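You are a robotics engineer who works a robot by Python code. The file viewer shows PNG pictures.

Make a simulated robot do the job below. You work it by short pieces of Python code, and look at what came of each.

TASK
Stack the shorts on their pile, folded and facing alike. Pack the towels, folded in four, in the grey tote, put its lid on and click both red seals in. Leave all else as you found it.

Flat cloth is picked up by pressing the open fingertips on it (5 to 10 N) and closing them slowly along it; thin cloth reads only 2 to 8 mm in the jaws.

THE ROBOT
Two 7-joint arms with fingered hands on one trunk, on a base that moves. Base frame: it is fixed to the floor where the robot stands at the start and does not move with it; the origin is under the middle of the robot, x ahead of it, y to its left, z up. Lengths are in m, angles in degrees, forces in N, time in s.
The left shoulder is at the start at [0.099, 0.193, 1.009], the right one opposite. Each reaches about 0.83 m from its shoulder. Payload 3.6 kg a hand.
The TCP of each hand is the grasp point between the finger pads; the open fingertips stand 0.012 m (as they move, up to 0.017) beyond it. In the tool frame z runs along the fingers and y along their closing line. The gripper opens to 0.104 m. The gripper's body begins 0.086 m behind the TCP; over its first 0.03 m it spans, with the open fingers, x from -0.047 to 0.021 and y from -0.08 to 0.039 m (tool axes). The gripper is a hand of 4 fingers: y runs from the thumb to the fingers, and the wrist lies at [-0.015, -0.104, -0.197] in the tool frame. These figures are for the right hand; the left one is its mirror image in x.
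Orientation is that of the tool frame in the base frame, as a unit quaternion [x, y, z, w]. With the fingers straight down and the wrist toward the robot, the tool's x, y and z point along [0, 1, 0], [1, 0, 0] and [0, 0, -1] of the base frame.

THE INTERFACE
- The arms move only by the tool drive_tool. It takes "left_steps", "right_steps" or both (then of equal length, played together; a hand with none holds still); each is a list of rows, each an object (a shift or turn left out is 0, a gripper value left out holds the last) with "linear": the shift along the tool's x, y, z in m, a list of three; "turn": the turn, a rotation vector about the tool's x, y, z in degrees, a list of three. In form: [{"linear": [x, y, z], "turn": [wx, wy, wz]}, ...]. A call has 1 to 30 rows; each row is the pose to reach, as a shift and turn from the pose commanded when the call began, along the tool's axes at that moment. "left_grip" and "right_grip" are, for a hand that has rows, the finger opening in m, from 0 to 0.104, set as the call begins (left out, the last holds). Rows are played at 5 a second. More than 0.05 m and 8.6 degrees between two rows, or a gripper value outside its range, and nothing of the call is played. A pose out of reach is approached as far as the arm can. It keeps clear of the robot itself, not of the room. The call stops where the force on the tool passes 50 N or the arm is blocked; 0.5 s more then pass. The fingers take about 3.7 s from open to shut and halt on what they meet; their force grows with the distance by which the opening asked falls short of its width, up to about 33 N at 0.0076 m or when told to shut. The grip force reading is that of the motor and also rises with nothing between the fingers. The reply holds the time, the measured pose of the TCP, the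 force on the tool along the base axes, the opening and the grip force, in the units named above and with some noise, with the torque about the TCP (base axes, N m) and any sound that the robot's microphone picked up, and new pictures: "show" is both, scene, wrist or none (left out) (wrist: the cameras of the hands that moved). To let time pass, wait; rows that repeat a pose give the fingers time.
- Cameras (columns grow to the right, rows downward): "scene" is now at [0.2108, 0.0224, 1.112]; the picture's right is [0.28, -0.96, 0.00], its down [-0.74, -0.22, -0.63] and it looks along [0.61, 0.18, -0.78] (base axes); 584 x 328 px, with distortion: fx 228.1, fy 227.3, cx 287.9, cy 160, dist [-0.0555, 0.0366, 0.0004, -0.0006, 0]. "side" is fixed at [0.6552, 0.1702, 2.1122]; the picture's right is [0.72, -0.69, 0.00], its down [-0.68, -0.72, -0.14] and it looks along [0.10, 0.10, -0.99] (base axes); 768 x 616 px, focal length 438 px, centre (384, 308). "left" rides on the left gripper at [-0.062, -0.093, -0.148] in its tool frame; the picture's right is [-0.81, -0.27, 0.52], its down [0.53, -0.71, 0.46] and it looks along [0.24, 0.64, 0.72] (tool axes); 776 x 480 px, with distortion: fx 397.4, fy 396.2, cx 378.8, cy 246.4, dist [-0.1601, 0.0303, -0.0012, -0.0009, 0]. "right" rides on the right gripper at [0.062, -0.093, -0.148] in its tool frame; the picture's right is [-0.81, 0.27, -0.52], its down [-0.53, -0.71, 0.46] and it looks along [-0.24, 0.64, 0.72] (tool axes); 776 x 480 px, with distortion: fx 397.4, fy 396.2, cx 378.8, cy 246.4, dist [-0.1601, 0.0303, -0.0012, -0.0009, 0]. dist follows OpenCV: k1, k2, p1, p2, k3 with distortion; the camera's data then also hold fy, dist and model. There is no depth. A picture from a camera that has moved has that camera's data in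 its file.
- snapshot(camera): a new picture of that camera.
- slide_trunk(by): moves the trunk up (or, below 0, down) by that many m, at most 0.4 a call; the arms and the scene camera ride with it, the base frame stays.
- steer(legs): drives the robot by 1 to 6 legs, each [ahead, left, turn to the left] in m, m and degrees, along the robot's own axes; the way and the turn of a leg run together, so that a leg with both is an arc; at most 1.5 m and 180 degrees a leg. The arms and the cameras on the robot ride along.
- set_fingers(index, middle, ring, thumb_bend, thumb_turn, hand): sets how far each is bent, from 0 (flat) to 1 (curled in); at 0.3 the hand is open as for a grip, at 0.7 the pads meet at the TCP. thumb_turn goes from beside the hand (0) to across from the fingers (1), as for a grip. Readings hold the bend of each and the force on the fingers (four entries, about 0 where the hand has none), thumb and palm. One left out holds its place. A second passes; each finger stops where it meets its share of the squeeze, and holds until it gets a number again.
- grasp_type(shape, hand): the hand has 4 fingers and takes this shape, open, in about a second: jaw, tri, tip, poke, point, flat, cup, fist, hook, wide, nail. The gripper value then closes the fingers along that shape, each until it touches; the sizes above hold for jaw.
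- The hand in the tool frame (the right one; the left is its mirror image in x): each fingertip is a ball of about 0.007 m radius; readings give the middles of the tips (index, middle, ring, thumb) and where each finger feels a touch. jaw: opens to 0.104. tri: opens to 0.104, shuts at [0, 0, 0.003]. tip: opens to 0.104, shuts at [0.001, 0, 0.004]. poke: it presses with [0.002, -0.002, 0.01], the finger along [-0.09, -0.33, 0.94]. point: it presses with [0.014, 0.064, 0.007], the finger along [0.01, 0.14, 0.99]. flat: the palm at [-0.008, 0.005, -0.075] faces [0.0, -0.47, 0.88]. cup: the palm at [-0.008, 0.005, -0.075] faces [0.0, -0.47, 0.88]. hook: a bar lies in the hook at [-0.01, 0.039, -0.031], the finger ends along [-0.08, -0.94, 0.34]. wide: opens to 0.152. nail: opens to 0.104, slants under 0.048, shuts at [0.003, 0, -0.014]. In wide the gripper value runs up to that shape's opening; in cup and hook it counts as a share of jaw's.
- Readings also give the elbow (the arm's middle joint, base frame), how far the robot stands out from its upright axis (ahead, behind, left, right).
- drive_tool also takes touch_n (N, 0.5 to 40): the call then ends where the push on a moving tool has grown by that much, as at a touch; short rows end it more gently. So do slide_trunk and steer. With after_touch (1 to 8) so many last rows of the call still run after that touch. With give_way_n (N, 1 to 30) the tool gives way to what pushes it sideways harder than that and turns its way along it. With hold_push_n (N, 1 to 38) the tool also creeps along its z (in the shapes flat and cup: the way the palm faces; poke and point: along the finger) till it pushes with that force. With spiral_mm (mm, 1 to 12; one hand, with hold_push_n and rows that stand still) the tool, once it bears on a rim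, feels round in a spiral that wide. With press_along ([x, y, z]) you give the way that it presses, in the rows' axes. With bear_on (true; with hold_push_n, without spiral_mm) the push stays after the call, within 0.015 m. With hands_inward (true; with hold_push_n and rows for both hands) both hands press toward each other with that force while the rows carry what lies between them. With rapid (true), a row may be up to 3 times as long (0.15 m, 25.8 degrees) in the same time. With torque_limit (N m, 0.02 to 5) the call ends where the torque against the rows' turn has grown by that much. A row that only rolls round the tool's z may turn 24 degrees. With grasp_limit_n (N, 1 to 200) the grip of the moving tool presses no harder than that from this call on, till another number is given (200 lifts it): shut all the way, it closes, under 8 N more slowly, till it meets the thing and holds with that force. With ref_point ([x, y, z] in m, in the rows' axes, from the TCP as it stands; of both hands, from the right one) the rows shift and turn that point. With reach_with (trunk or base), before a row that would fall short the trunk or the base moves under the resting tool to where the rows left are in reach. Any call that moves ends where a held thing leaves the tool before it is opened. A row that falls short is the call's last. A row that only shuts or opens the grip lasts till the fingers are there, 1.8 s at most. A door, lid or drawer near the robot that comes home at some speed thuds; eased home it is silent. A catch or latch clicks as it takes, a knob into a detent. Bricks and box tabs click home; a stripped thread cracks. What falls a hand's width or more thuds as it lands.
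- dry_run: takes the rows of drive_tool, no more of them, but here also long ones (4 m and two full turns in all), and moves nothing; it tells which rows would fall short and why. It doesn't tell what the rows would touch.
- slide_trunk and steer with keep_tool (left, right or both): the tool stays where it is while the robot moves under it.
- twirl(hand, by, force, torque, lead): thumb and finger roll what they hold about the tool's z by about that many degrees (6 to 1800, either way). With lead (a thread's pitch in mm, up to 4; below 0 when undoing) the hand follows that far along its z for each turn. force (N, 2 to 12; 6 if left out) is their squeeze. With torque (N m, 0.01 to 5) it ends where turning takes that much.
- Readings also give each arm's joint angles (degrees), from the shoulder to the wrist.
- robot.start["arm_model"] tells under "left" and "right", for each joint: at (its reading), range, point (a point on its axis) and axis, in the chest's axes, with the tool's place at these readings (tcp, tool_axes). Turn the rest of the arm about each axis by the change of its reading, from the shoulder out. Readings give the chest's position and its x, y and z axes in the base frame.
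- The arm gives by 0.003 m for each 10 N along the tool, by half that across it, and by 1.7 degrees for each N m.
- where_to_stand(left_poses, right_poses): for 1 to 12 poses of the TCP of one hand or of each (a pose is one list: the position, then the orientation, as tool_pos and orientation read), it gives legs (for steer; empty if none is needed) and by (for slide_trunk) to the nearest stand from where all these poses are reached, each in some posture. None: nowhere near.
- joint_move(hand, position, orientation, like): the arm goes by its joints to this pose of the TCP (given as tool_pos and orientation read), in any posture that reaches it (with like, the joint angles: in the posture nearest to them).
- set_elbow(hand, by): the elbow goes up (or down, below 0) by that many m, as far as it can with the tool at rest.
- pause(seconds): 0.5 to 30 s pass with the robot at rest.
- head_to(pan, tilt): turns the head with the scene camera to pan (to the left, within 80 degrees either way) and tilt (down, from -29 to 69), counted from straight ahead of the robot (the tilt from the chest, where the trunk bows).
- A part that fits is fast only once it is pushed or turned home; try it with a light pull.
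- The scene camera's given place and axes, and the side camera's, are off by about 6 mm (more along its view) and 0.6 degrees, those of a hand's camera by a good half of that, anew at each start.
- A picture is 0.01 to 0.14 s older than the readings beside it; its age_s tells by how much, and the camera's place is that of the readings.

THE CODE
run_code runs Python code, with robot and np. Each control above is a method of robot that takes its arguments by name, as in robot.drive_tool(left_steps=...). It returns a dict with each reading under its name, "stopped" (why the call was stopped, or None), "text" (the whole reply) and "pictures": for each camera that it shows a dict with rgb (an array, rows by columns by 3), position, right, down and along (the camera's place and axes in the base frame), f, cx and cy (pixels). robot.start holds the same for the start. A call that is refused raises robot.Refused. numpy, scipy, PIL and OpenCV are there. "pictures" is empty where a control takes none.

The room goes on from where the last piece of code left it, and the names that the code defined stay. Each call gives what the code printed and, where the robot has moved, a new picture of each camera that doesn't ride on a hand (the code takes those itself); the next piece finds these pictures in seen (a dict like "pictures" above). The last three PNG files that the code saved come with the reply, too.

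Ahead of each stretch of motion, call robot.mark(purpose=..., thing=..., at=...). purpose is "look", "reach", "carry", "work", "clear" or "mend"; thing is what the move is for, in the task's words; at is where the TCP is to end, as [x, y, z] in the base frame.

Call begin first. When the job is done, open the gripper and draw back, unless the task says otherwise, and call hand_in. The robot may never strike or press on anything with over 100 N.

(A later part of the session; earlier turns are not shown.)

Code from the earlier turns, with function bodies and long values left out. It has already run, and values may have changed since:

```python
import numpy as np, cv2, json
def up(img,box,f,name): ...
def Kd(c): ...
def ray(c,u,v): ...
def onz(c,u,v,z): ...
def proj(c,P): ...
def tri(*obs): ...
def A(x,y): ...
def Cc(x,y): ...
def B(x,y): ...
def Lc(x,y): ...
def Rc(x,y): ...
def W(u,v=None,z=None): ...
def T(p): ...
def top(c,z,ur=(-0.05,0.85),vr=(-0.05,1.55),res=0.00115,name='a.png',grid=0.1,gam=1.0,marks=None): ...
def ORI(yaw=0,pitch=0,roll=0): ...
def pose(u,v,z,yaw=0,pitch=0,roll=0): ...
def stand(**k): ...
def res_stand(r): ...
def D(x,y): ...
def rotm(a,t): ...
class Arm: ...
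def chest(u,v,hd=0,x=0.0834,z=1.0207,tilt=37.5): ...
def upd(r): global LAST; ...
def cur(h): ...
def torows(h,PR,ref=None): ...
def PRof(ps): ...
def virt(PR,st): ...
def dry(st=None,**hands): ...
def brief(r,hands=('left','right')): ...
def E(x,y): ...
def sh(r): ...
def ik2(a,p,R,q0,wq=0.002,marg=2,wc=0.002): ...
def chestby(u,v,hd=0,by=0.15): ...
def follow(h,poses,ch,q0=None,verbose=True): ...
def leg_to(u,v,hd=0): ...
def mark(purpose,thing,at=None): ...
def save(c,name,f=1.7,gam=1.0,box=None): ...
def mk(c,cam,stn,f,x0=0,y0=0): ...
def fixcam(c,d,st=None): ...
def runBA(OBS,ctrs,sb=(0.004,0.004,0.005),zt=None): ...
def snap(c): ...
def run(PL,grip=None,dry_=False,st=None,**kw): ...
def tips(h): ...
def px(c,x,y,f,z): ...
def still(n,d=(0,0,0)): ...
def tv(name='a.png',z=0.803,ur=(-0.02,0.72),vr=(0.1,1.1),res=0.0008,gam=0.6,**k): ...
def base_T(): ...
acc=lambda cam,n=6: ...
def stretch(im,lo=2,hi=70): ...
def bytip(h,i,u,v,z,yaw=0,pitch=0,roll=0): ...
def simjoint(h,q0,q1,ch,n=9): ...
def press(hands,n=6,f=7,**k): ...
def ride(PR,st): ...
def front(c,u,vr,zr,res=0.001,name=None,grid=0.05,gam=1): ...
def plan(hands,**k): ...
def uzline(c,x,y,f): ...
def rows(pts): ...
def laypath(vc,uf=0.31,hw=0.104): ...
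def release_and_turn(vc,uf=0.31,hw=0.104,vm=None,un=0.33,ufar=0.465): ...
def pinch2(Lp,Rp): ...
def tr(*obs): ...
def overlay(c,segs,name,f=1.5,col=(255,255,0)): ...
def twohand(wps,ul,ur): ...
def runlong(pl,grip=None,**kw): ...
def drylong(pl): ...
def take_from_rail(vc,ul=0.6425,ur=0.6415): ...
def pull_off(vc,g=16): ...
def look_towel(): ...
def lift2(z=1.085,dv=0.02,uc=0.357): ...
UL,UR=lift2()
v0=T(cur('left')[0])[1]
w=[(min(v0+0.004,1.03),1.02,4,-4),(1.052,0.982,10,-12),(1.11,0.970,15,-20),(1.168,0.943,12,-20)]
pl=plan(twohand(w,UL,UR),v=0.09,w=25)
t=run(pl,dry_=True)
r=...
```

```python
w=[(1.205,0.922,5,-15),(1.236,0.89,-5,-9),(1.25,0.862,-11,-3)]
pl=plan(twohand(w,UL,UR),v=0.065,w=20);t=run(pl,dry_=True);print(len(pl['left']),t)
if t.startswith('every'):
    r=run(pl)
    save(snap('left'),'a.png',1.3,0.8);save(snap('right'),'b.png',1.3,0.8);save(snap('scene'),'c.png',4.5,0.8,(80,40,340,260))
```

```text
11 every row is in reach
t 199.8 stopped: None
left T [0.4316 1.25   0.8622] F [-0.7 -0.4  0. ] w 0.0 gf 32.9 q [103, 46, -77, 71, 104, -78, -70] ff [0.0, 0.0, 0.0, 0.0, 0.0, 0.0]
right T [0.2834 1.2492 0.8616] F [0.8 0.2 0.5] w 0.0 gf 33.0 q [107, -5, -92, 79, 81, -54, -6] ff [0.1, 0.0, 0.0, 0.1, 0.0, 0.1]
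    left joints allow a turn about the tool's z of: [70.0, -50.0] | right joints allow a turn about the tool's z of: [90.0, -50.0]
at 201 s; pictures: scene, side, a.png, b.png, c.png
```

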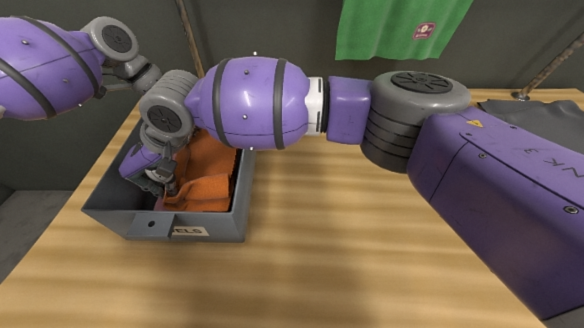

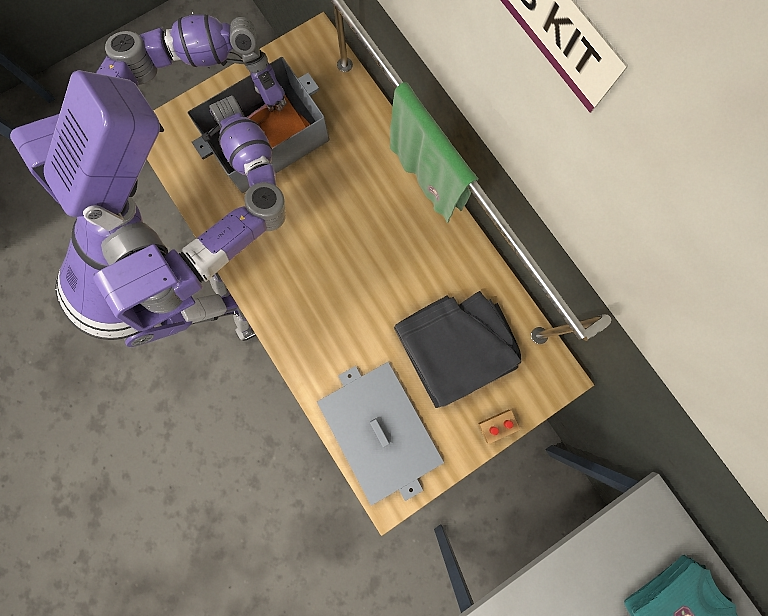

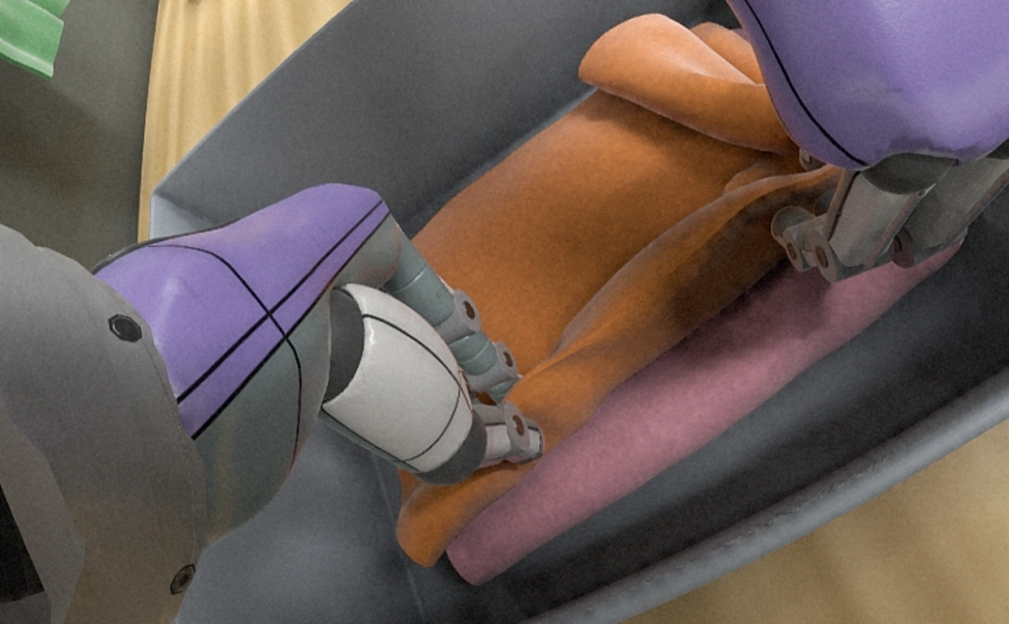

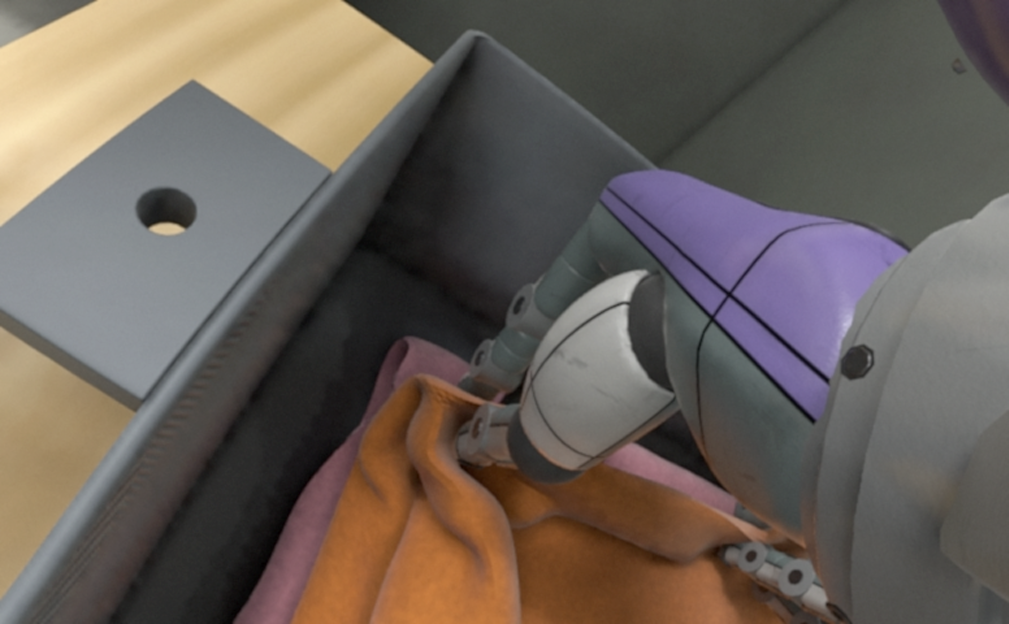

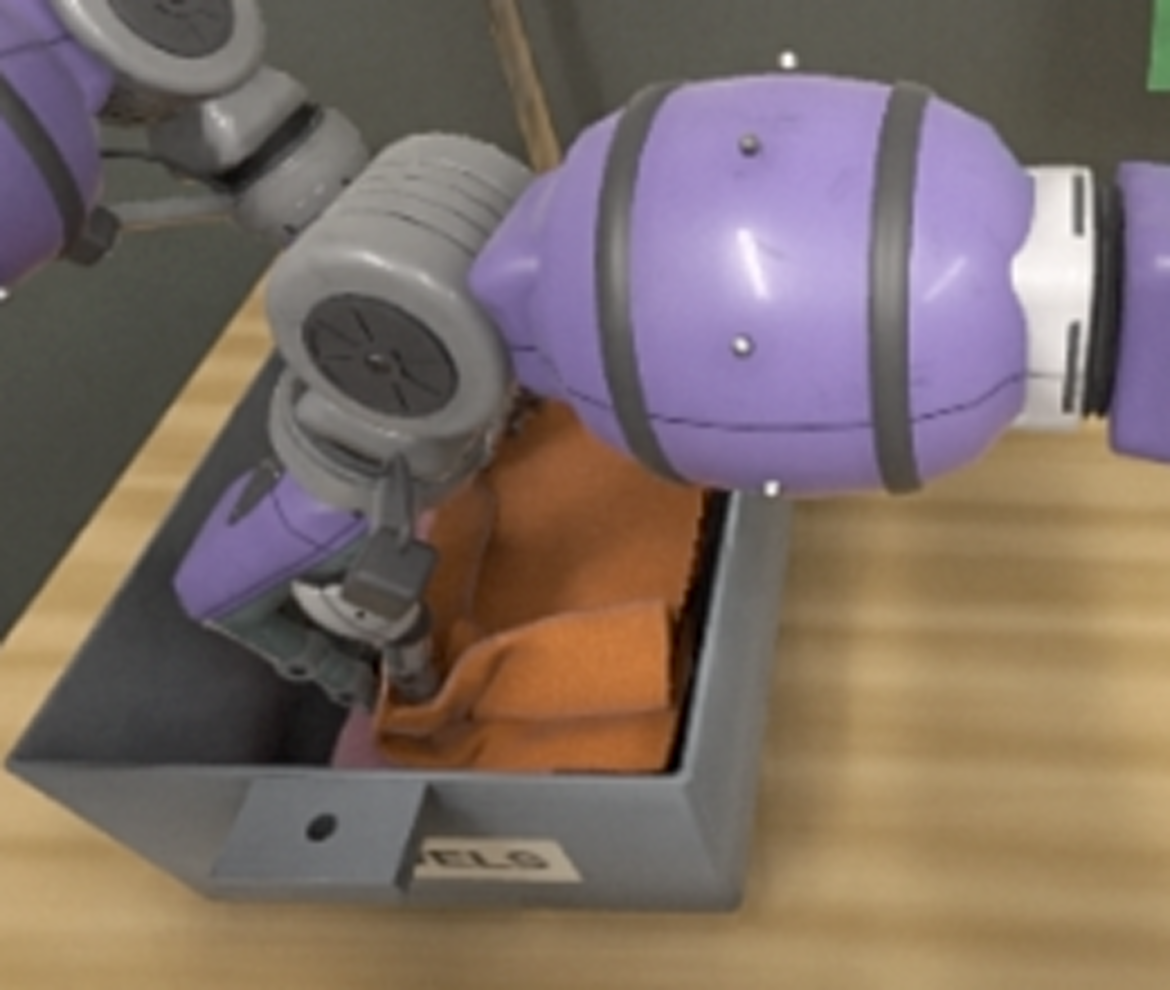

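```python
mark('clear','towels',(UL,1.24,0.91))
pl=plan(twohand([(1.25,0.866,-11,-2),(1.238,0.912,-10,-2)],UL,UR),n=9,ease=0.9);r=run(pl,grip=dict(left=0.038,right=0.038))
lc=snap('left');rc=snap('right');sc=snap('scene')
save(lc,'a.png',1.3,0.8);save(rc,'b.png',1.3,0.8);save(sc,'c.png',4.5,0.8,(80,40,340,260))
```

```text
t 202.8 stopped: None
left T [0.4323 1.2375 0.9123] F [-0.3  0.   0.1] w 0.0382 gf 0.1 q [107, 46, -75, 74, 104, -82, -65] ff [0.0, 0.0, 0.0, 0.1, 0.1, 0.0]
right T [0.2818 1.2377 0.9117] F [ 0.4  0.5 -0.4] w 0.038 gf 0.1 q [110, -2, -87, 85, 83, -57, -4] ff [0.0, 0.0, 0.0, 0.0, 0.0, 0.0]
    left joints allow a turn about the tool's z of: [100.0, -50.0] | right joints allow a turn about the tool's z of: [100.0, -60.0]
at 203 s; pictures: scene, side, a.png, b.png, c.png
```

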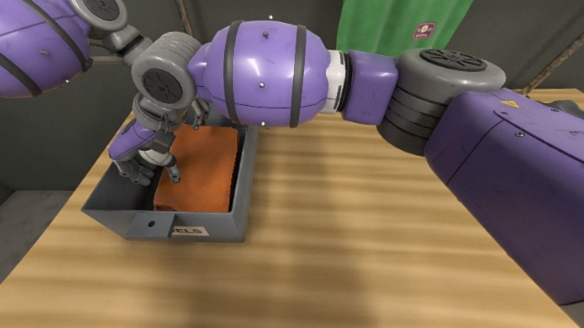

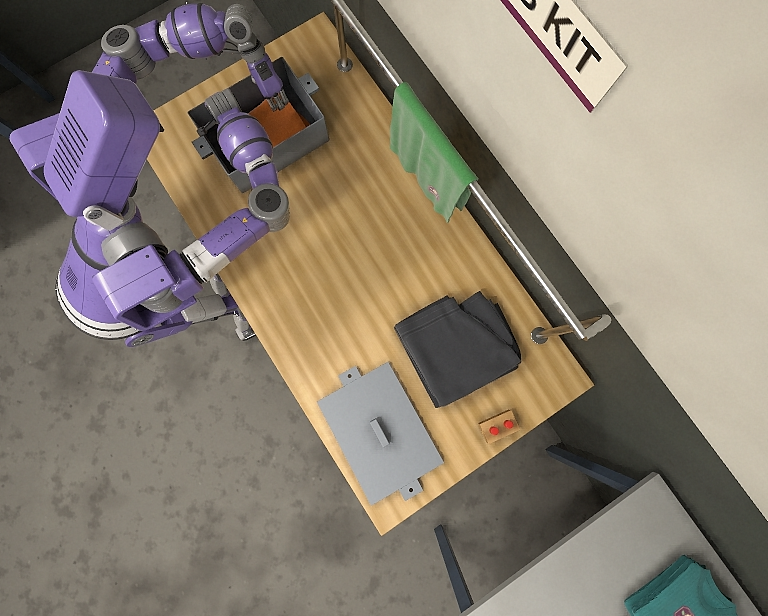

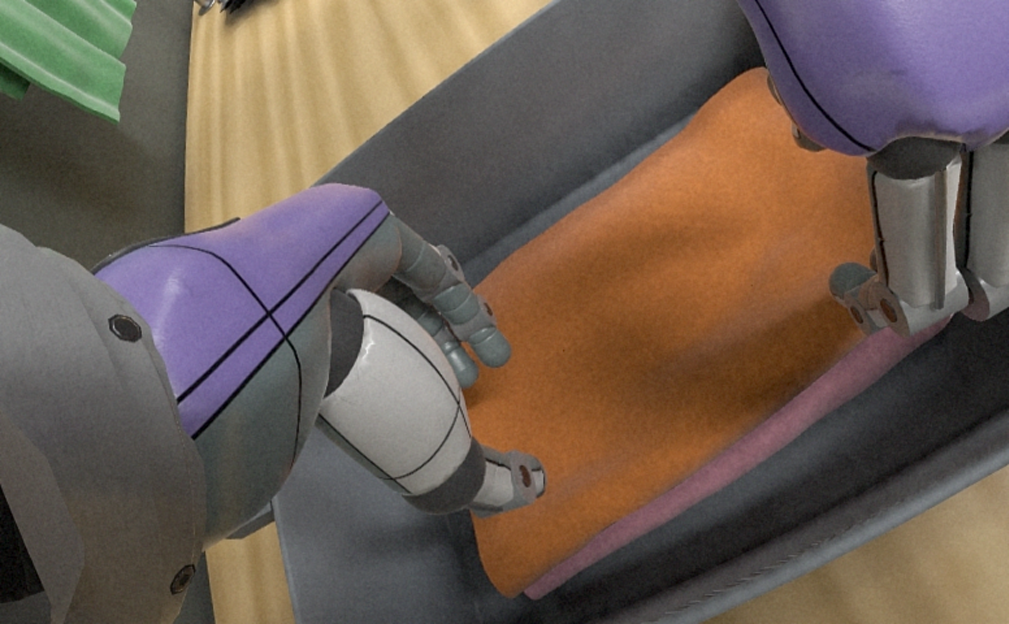

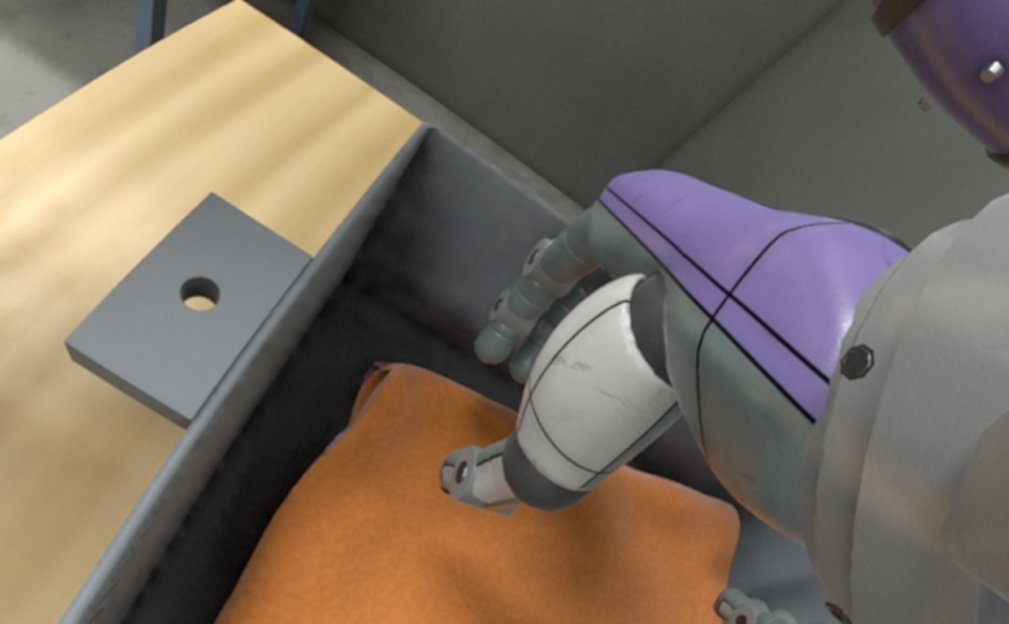

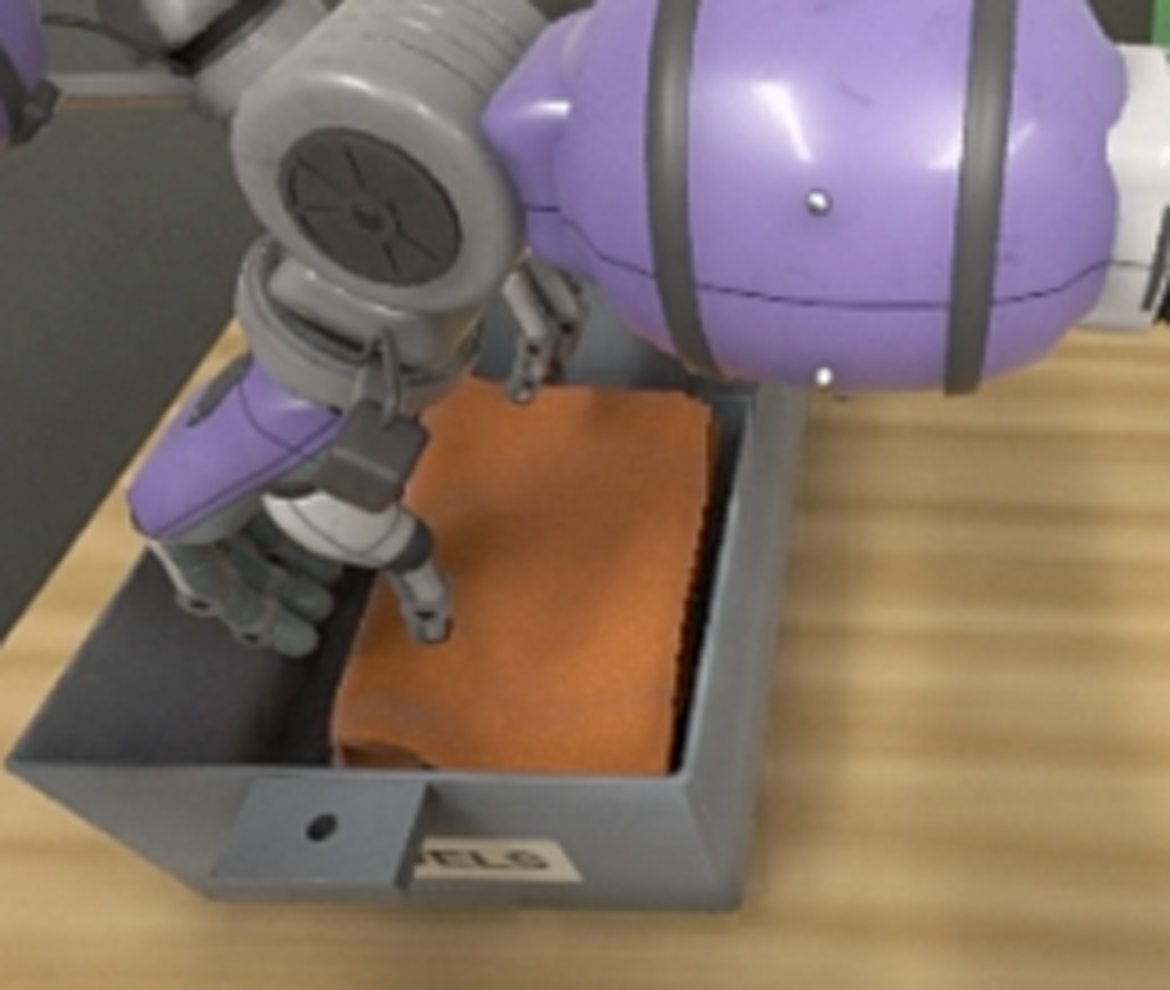

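```python
import inspect
print(base_T(), T(cur('left')[0]), T(cur('right')[0]))
```

```text
[-0.12989444  1.00644143  0.13640195] [0.43228379 1.23746517 0.9123    ] [0.28184945 1.2377468  0.9117    ]
at 203 s; pictures: none, as the robot has not moved
```

```python
sd=snap('side');sc=snap('scene')
top(sd,0.81,(-0.1,0.85),(-0.05,1.55),0.0012,'a.png',0.1,0.8)
save(sc,'b.png',2)
top(sd,1.22,(0.45,0.8),(0.45,1.05),0.0006,'c.png',0.05,0.8)
```

```text
at 203 s; pictures: a.png, b.png, c.png
```

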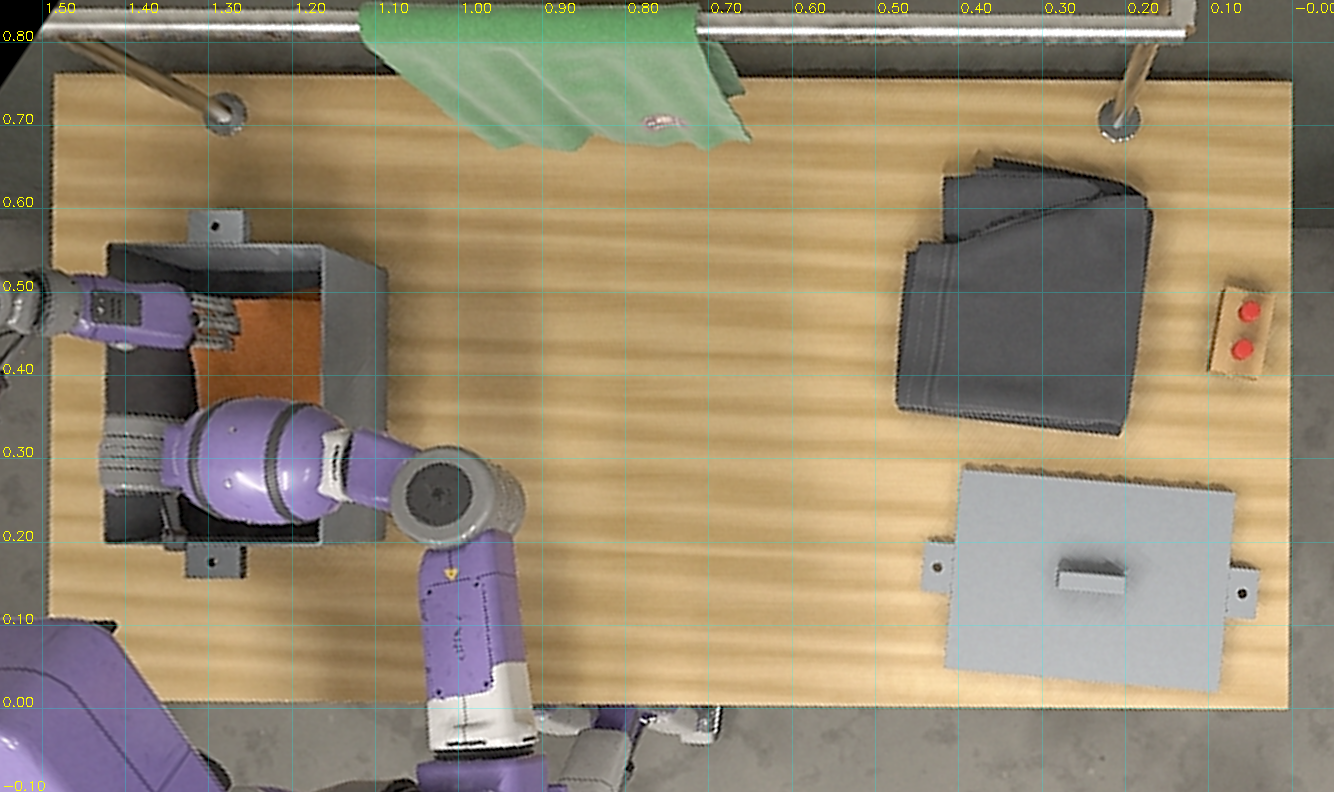

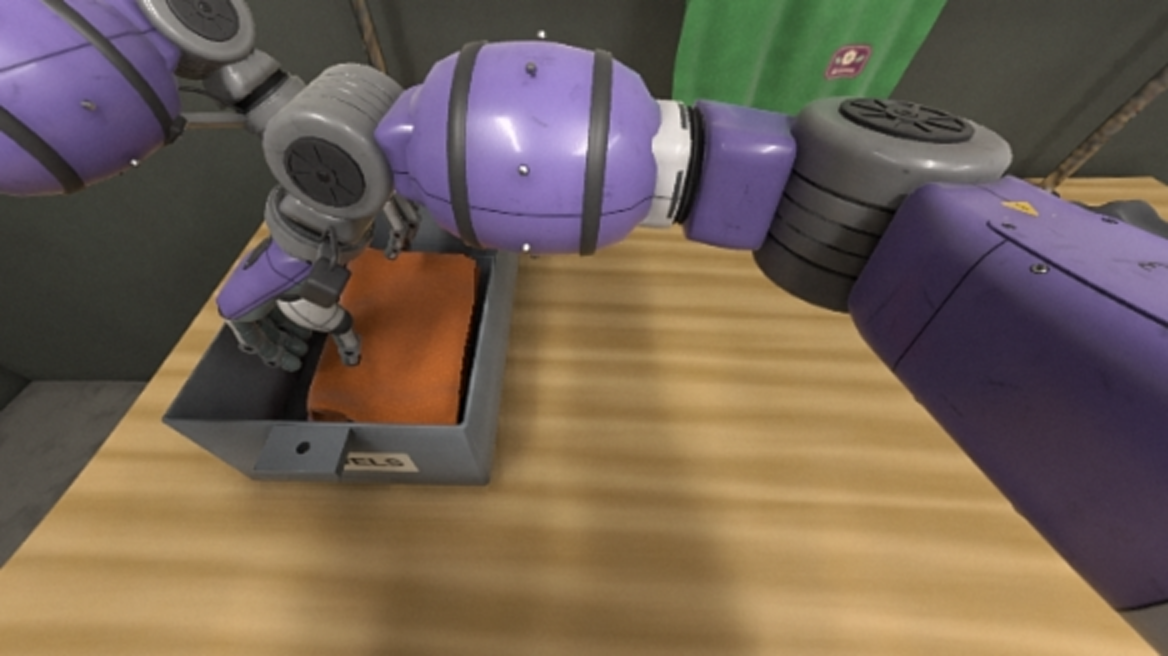

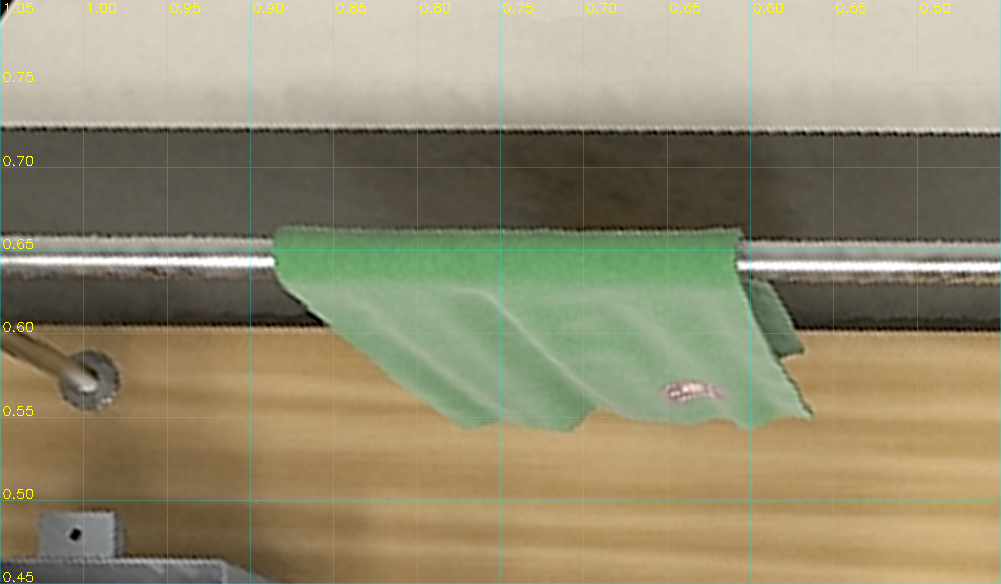

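```python
VC=0.745;SV=0.735;dv=base_T()[1]-SV
Lp=[(0.436,1.228,0.99,-84,0),(0.48,1.205,1.06,-35,16),(0.53,VC+0.1+dv,1.15,0,52)]
Rp=[(0.30,1.19,0.99,84,3),(0.40,1.05,1.06,35,18),(0.53,VC-0.1+dv,1.15,0,52)]
pl=plan(dict(left=Lp,right=Rp),v=0.18,w=38);t=drylong(pl);print(len(pl['left']),t)
for p in pl['right'][:8]: print(T(p[0]).round(3))
if t.startswith('every'):
    mark('clear','towels',Lp[-1])
    r=runlong(pl,grip=dict(left=0.048,right=0.048))
    if not r['stopped']:
        mark('reach','towels',(0.585,VC+0.1,1.221))
        r=upd(robot.steer(legs=[leg_to(-0.135,SV,0)]));brief(r);print(base_T())
        pl=plan(dict(left=[(0.585,VC+0.1,1.221,0,88)],right=[(0.585,VC-0.1,1.221,0,88)]),v=0.15,w=36);t=run(pl,dry_=True);print(t)
        if t.startswith('every') and not r['stopped']:
            r=run(pl)
            save(snap('left'),'a.png',1.3,0.8);save(snap('right'),'b.png',1.3,0.8);save(snap('scene'),'c.png',2)
```

```text
24 every row is in reach
[0.284 1.23  0.927]
[0.287 1.222 0.943]
[0.29  1.213 0.959]
[0.294 1.204 0.974]
[0.299 1.193 0.988]
[0.305 1.18  0.998]
[0.312 1.167 1.007]
[0.322 1.151 1.016]
t 208.1 stopped: None
left T [0.5293 1.1162 1.1501] F [-0.7 -0.2  0.2] w 0.0463 gf 0.0 q [110, 42, -72, 114, 4, -72, 75] ff [0.1, 0.0, 0.1, 0.0, 0.1, 0.1]
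right T [0.5302 0.9183 1.1506] F [0.5 0.7 0.1] w 0.0463 gf 0.0 q [115, 39, -78, 113, 4, -74, 79] ff [0.0, 0.0, 0.0, 0.1, 0.1, 0.0]
    left joints allow a turn about the tool's z of: [60.0, -80.0] | right joints allow a turn about the tool's z of: [90.0, -70.0]
t 211.3 stopped: None
left T [0.5242 0.8452 1.1498] F [-0.4 -0.4  0. ] w 0.0463 gf 0.0 q [110, 42, -72, 114, 4, -72, 75] ff [0.1, 0.0, 0.1, 0.0, 0.1, 0.1]
right T [0.5252 0.6463 1.1505] F [0.7 0.7 0.1] w 0.0463 gf 0.0 q [115, 40, -78, 114, 4, -74, 79] ff [0.0, 0.1, 0.1, 0.1, 0.0, 0.1]
[-0.13483859  0.73436493  0.2240179 ]
every row is in reach
t 213.1 stopped: None
left T [0.5848 0.8452 1.2208] F [-0.5 -0.4  0.1] w 0.0463 gf 0.1 q [103, 34, -72, 94, -49, -57, 102] ff [0.1, 0.0, 0.0, 0.0, 0.1, 0.0]
right T [0.5846 0.6456 1.2208] F [ 0.4  0.5 -0.2] w 0.0463 gf 0.0 q [108, 33, -80, 93, -46, -62, 104] ff [0.0, 0.0, 0.0, 0.0, 0.0, 0.0]
    left joints allow a turn about the tool's z of: [120.0, -170.0] | right joints allow a turn about the tool's z of: [170.0, -120.0]
at 213 s; pictures: scene, side, a.png, b.png, c.png
```

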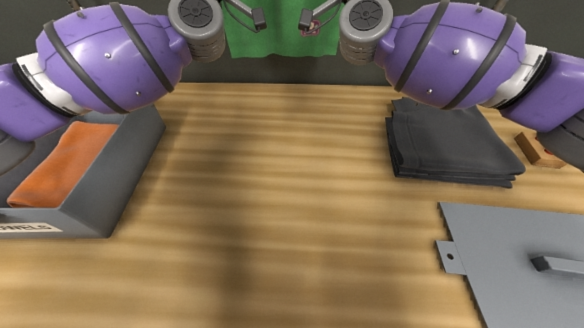

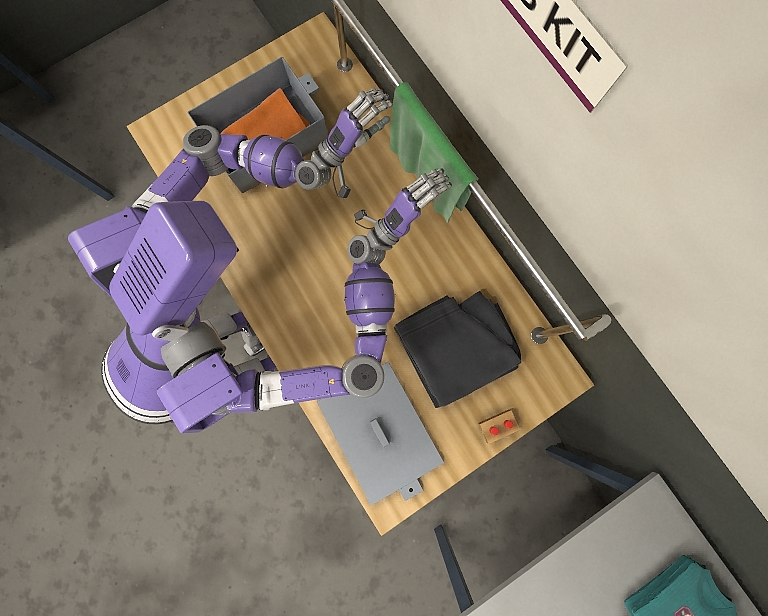

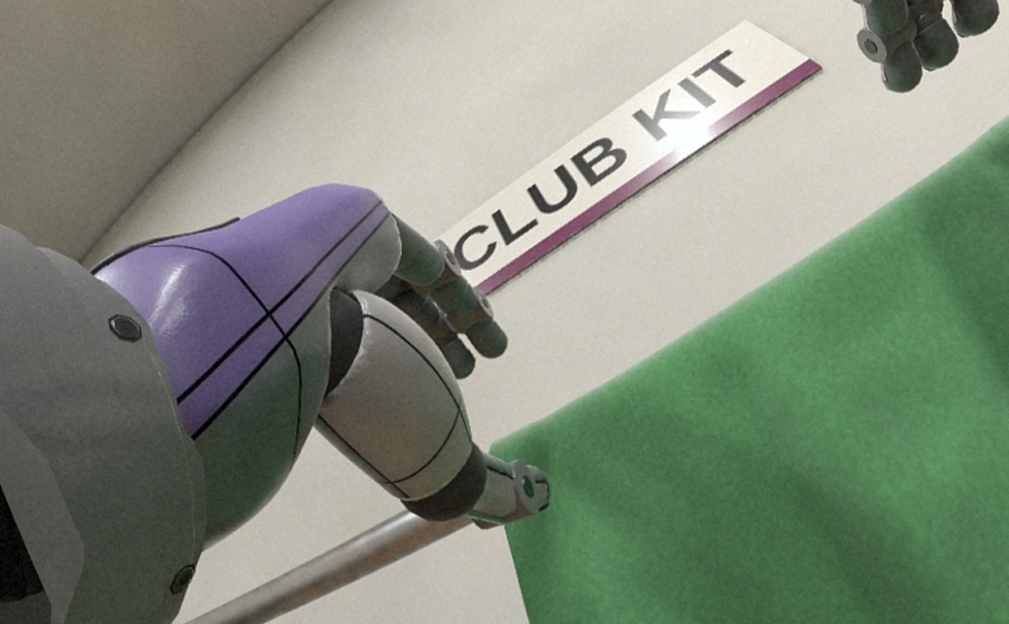

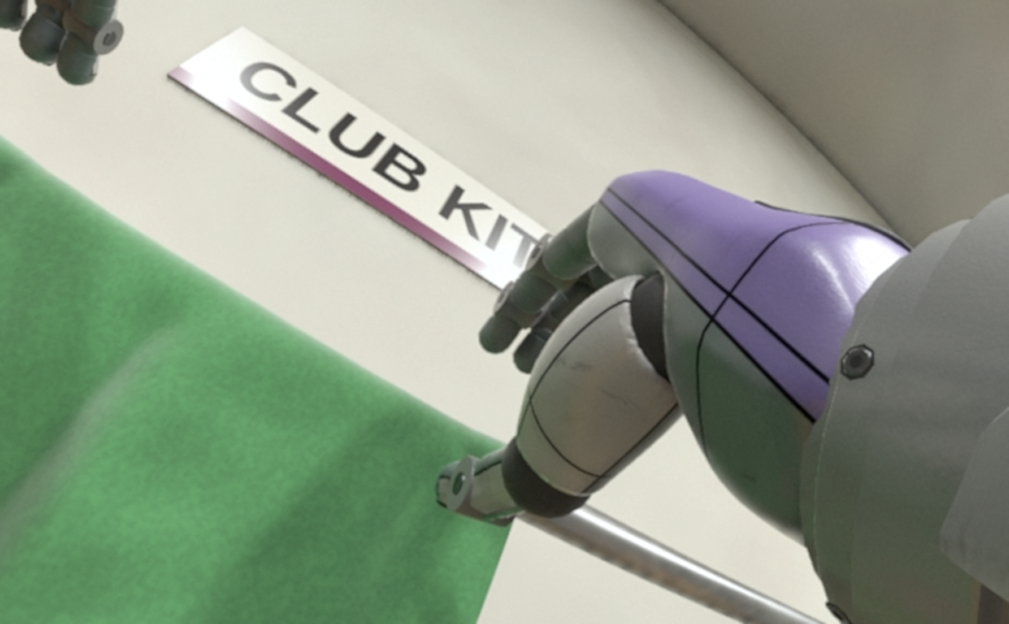

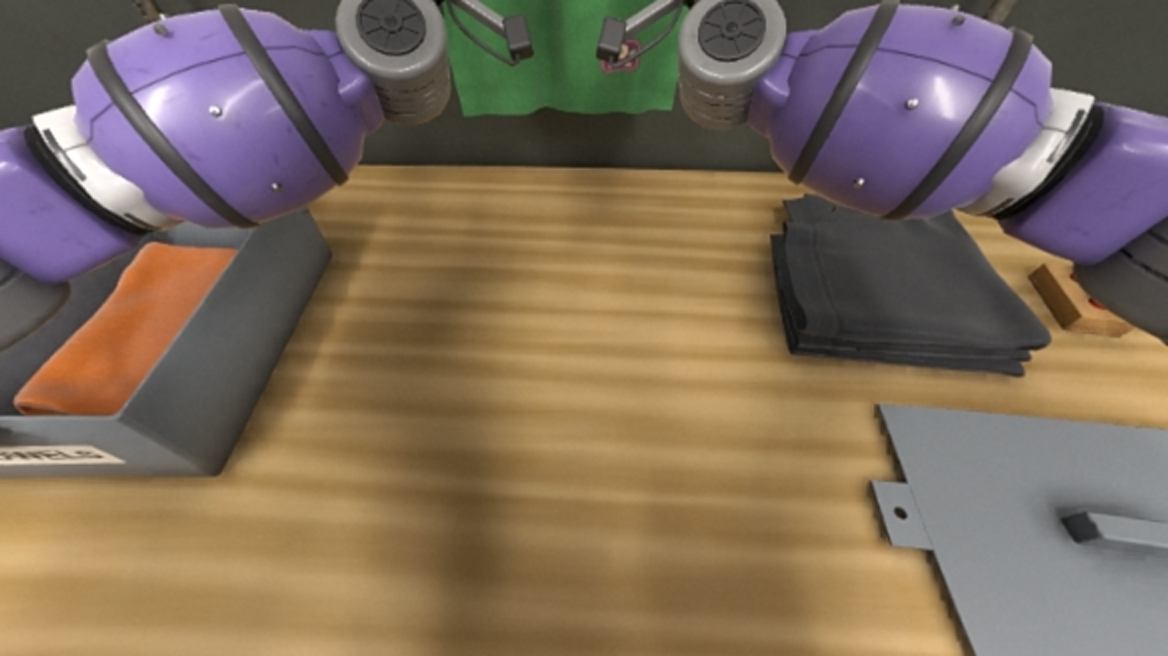

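```python
cl,cr=snap('left'),snap('right')
def railsil(c,u=0.643,z=1.2205,r=0.011):
    p=T(np.array(c['position']));d=np.array([u-p[0],z-p[2]]);D=np.linalg.norm(d);a=np.arctan2(d[1],d[0]);b=np.arcsin(r/D);L_=np.sqrt(D*D-r*r)
    out=[]
    for s in(1,-1):
        q=(p[0]+L_*np.cos(a+s*b),p[2]+L_*np.sin(a+s*b));out.append((q[0],q[1]))
    return out
overlay(cl,[((u,0.88,z),(u,1.25,z)) for u,z in railsil(cl)]+[((0.632,0.884,1.22),(0.632,0.884,1.15))],'a.png',1.3)
overlay(cr,[((u,0.3,z),(u,0.61,z)) for u,z in railsil(cr)]+[((0.632,0.606,1.22),(0.632,0.606,1.15))],'b.png',1.3)
sd=snap('side');top(sd,1.2205,(0.5,0.75),(0.5,1.0),0.0005,'c.png',0.05,0.8,marks=[T(cur('left')[0]),T(cur('right')[0])])
```

```text
at 213 s; pictures: a.png, b.png, c.png
```

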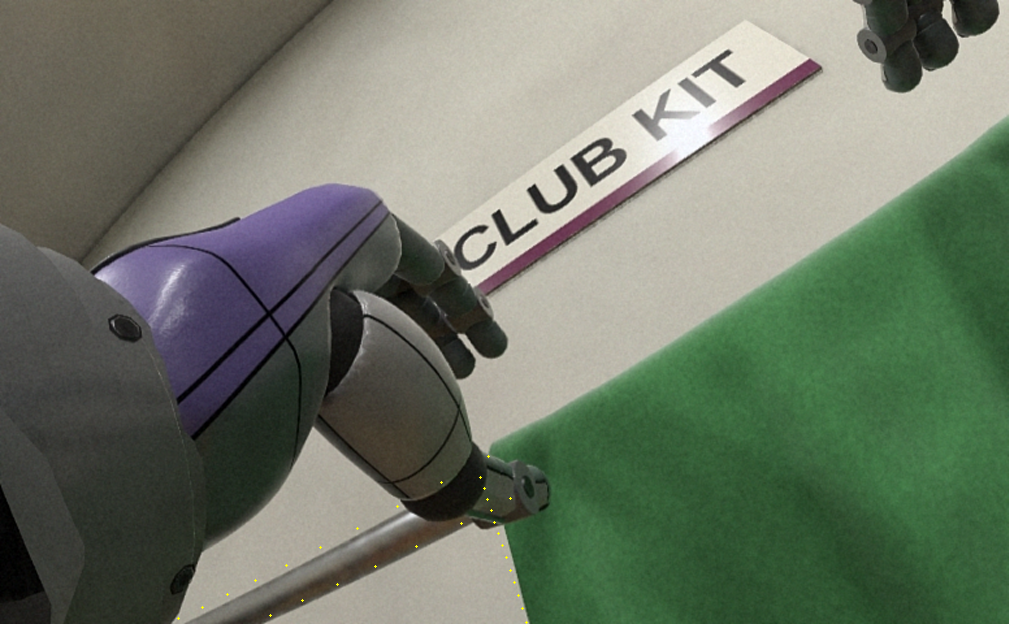

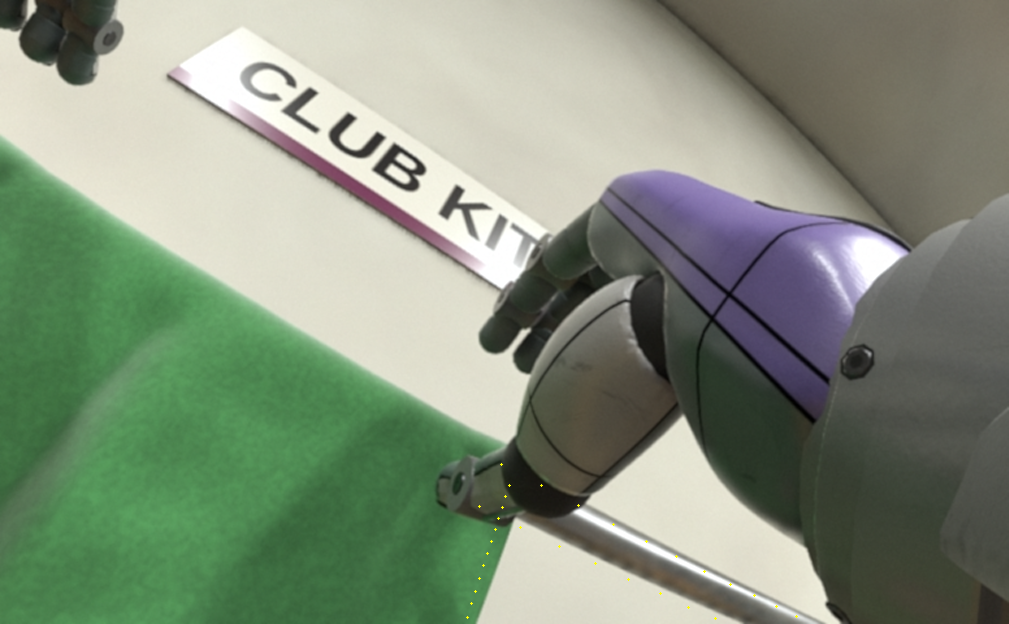

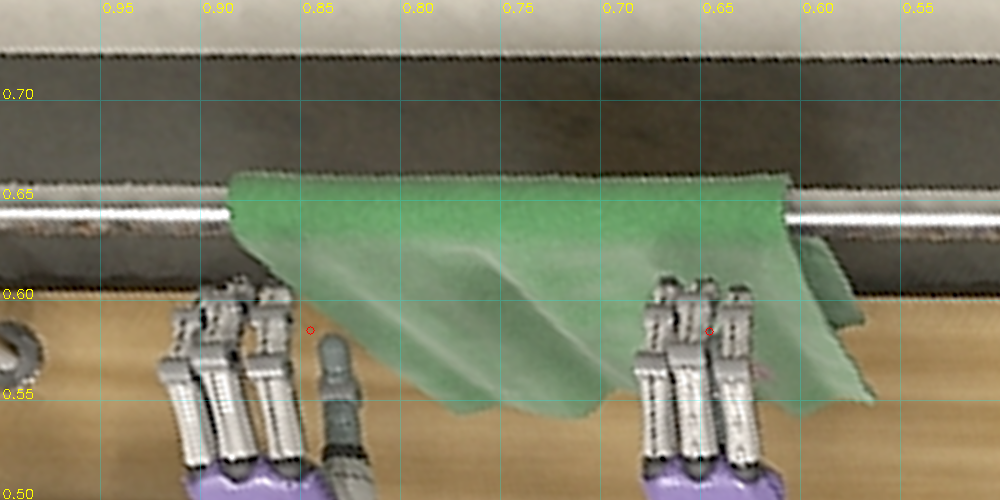

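```python
mark('reach','towels',(0.644,VC+0.1,1.2215))
take_from_rail(VC,0.644,0.6425)
save(snap('left'),'a.png',1.3,0.8);save(snap('right'),'b.png',1.3,0.8)
```

```text
t 214.6 stopped: None
left T [0.6443 0.845  1.2219] F [-1.  -0.4  0.4] w 0.0463 gf 0.0 q [106, 26, -73, 74, -59, -51, 116] ff [0.0, 0.1, 0.0, 0.0, 0.0, 0.1]
right T [0.6423 0.6447 1.2222] F [0.1 0.5 0.2] w 0.0463 gf 0.0 q [110, 25, -80, 74, -54, -56, 116] ff [0.1, 0.0, 0.0, 0.0, 0.1, 0.1]
    left joints allow a turn about the tool's z of: [310.0, -170.0] | right joints allow a turn about the tool's z of: [160.0, -320.0]
t 216.9 stopped: None
left T [0.6435 0.8451 1.2239] F [ 0.4 -0.5  3.6] w 0.0178 gf 8.4 q [106, 26, -73, 74, -59, -51, 116] ff [0.0, 0.0, 0.1, 0.0, 0.0, 0.0]
right T [0.6416 0.6444 1.2252] F [1.6 0.9 4.9] w 0.0169 gf 7.9 q [110, 25, -80, 74, -54, -55, 116] ff [0.1, 0.1, 0.1, 0.1, 0.0, 0.1]
    left joints allow a turn about the tool's z of: [310.0, -170.0] | right joints allow a turn about the tool's z of: [160.0, -320.0]
[[0.6474 0.8383 1.2397]
 [0.6485 0.8564 1.24  ]
 [0.6463 0.8731 1.2393]
 [0.6472 0.8454 1.199 ]] [[0.6464 0.6501 1.2383]
 [0.6464 0.633  1.2394]
 [0.6426 0.6168 1.2402]
 [0.6442 0.6451 1.1984]]
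t 220.2 stopped: None
left T [0.6159 0.845  1.2234] F [-0.4 -0.9  0.1] w 0.0056 gf 8.0 q [104, 30, -72, 83, -56, -54, 110] ff [0.0, 0.0, 0.1, 0.0, 0.1, 0.0]
right T [0.615  0.6447 1.2247] F [1.2 0.7 0.4] w 0.0047 gf 8.4 q [108, 29, -79, 83, -52, -58, 111] ff [0.1, 0.0, 0.0, 0.0, 0.0, 0.0]
    left joints allow a turn about the tool's z of: [320.0, -170.0] | right joints allow a turn about the tool's z of: [170.0, -320.0]
at 221 s; pictures: scene, side, a.png, b.png
```

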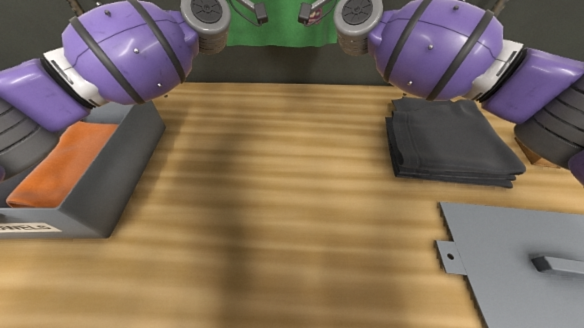

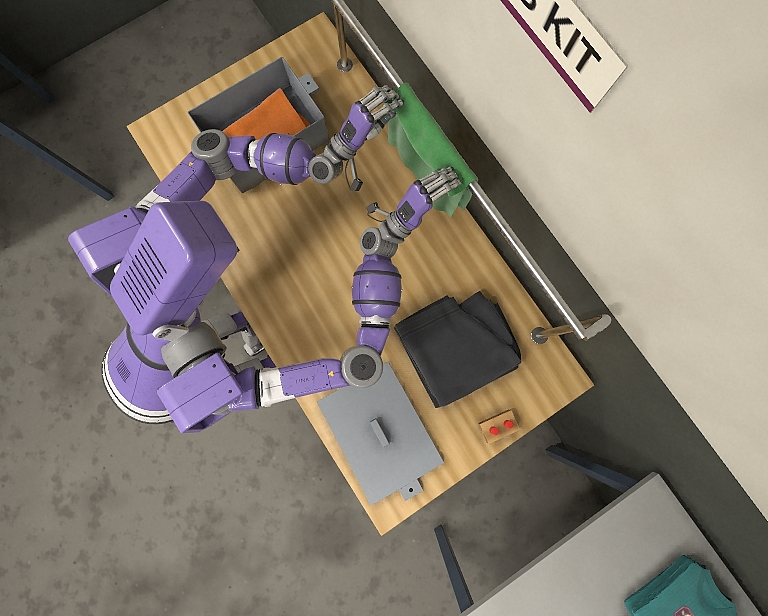

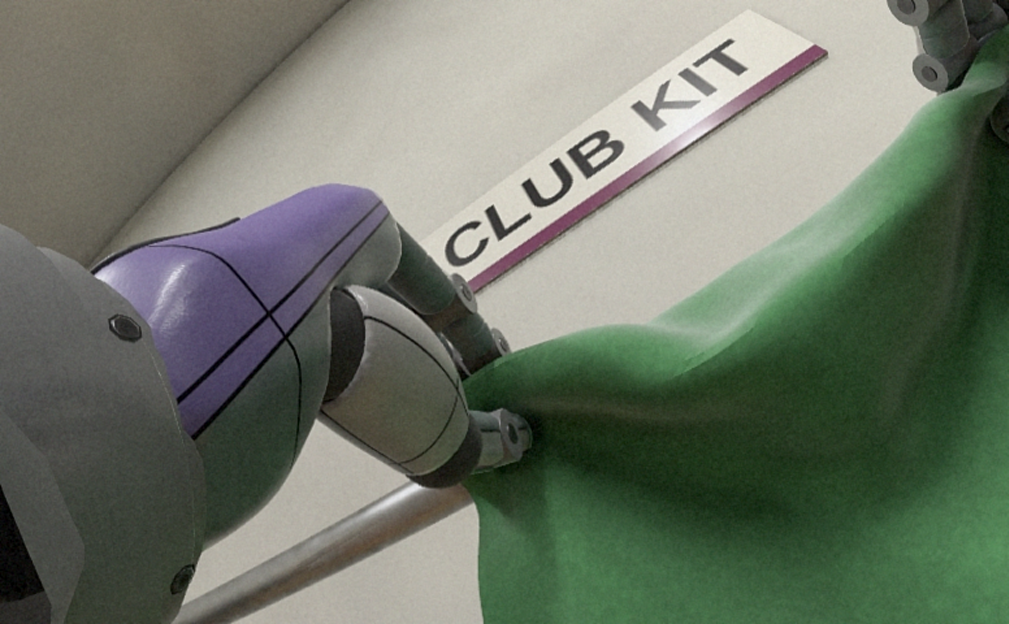

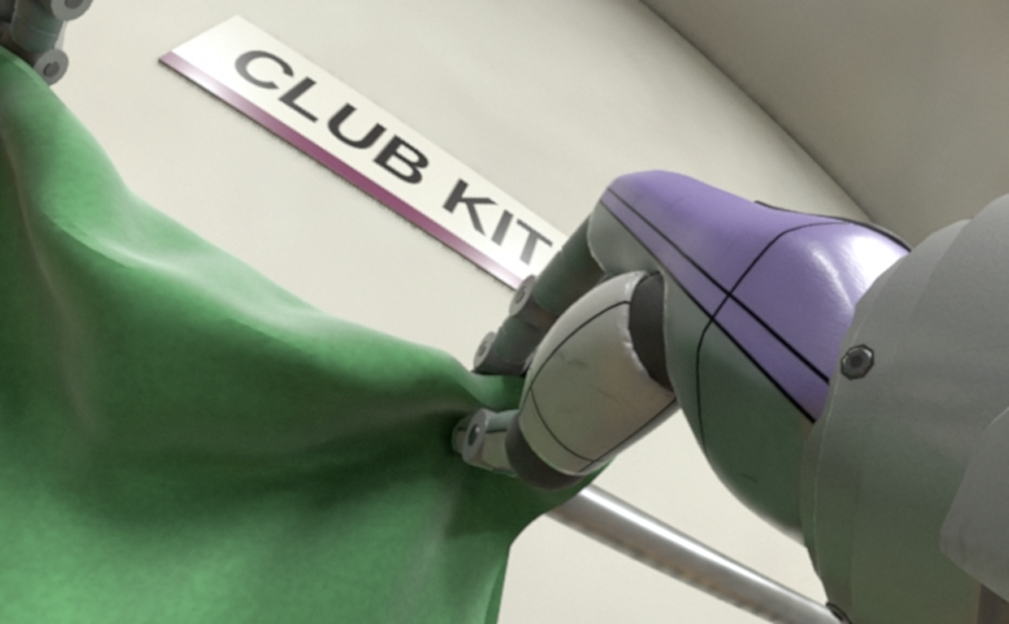

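```python
pull_off(VC)
```

```text
14 every row is in reach
t 225.0 stopped: None
left T [0.4656 0.8499 1.2252] F [-0.3 -0.5 -0.2] w 0.0 gf 16.1 q [114, 45, -66, 126, 8, -80, 72] ff [0.1, 0.1, 0.1, 0.1, 0.1, 0.0]
right T [0.4651 0.641  1.2246] F [ 0.7  0.6 -0.2] w 0.0 gf 15.9 q [119, 42, -72, 126, 7, -84, 76] ff [0.0, 0.0, 0.1, 0.0, 0.0, 0.1]
    left joints allow a turn about the tool's z of: [250.0, -80.0] | right joints allow a turn about the tool's z of: [40.0, -250.0]
at 225 s; pictures: scene, side, a.png, b.png
```

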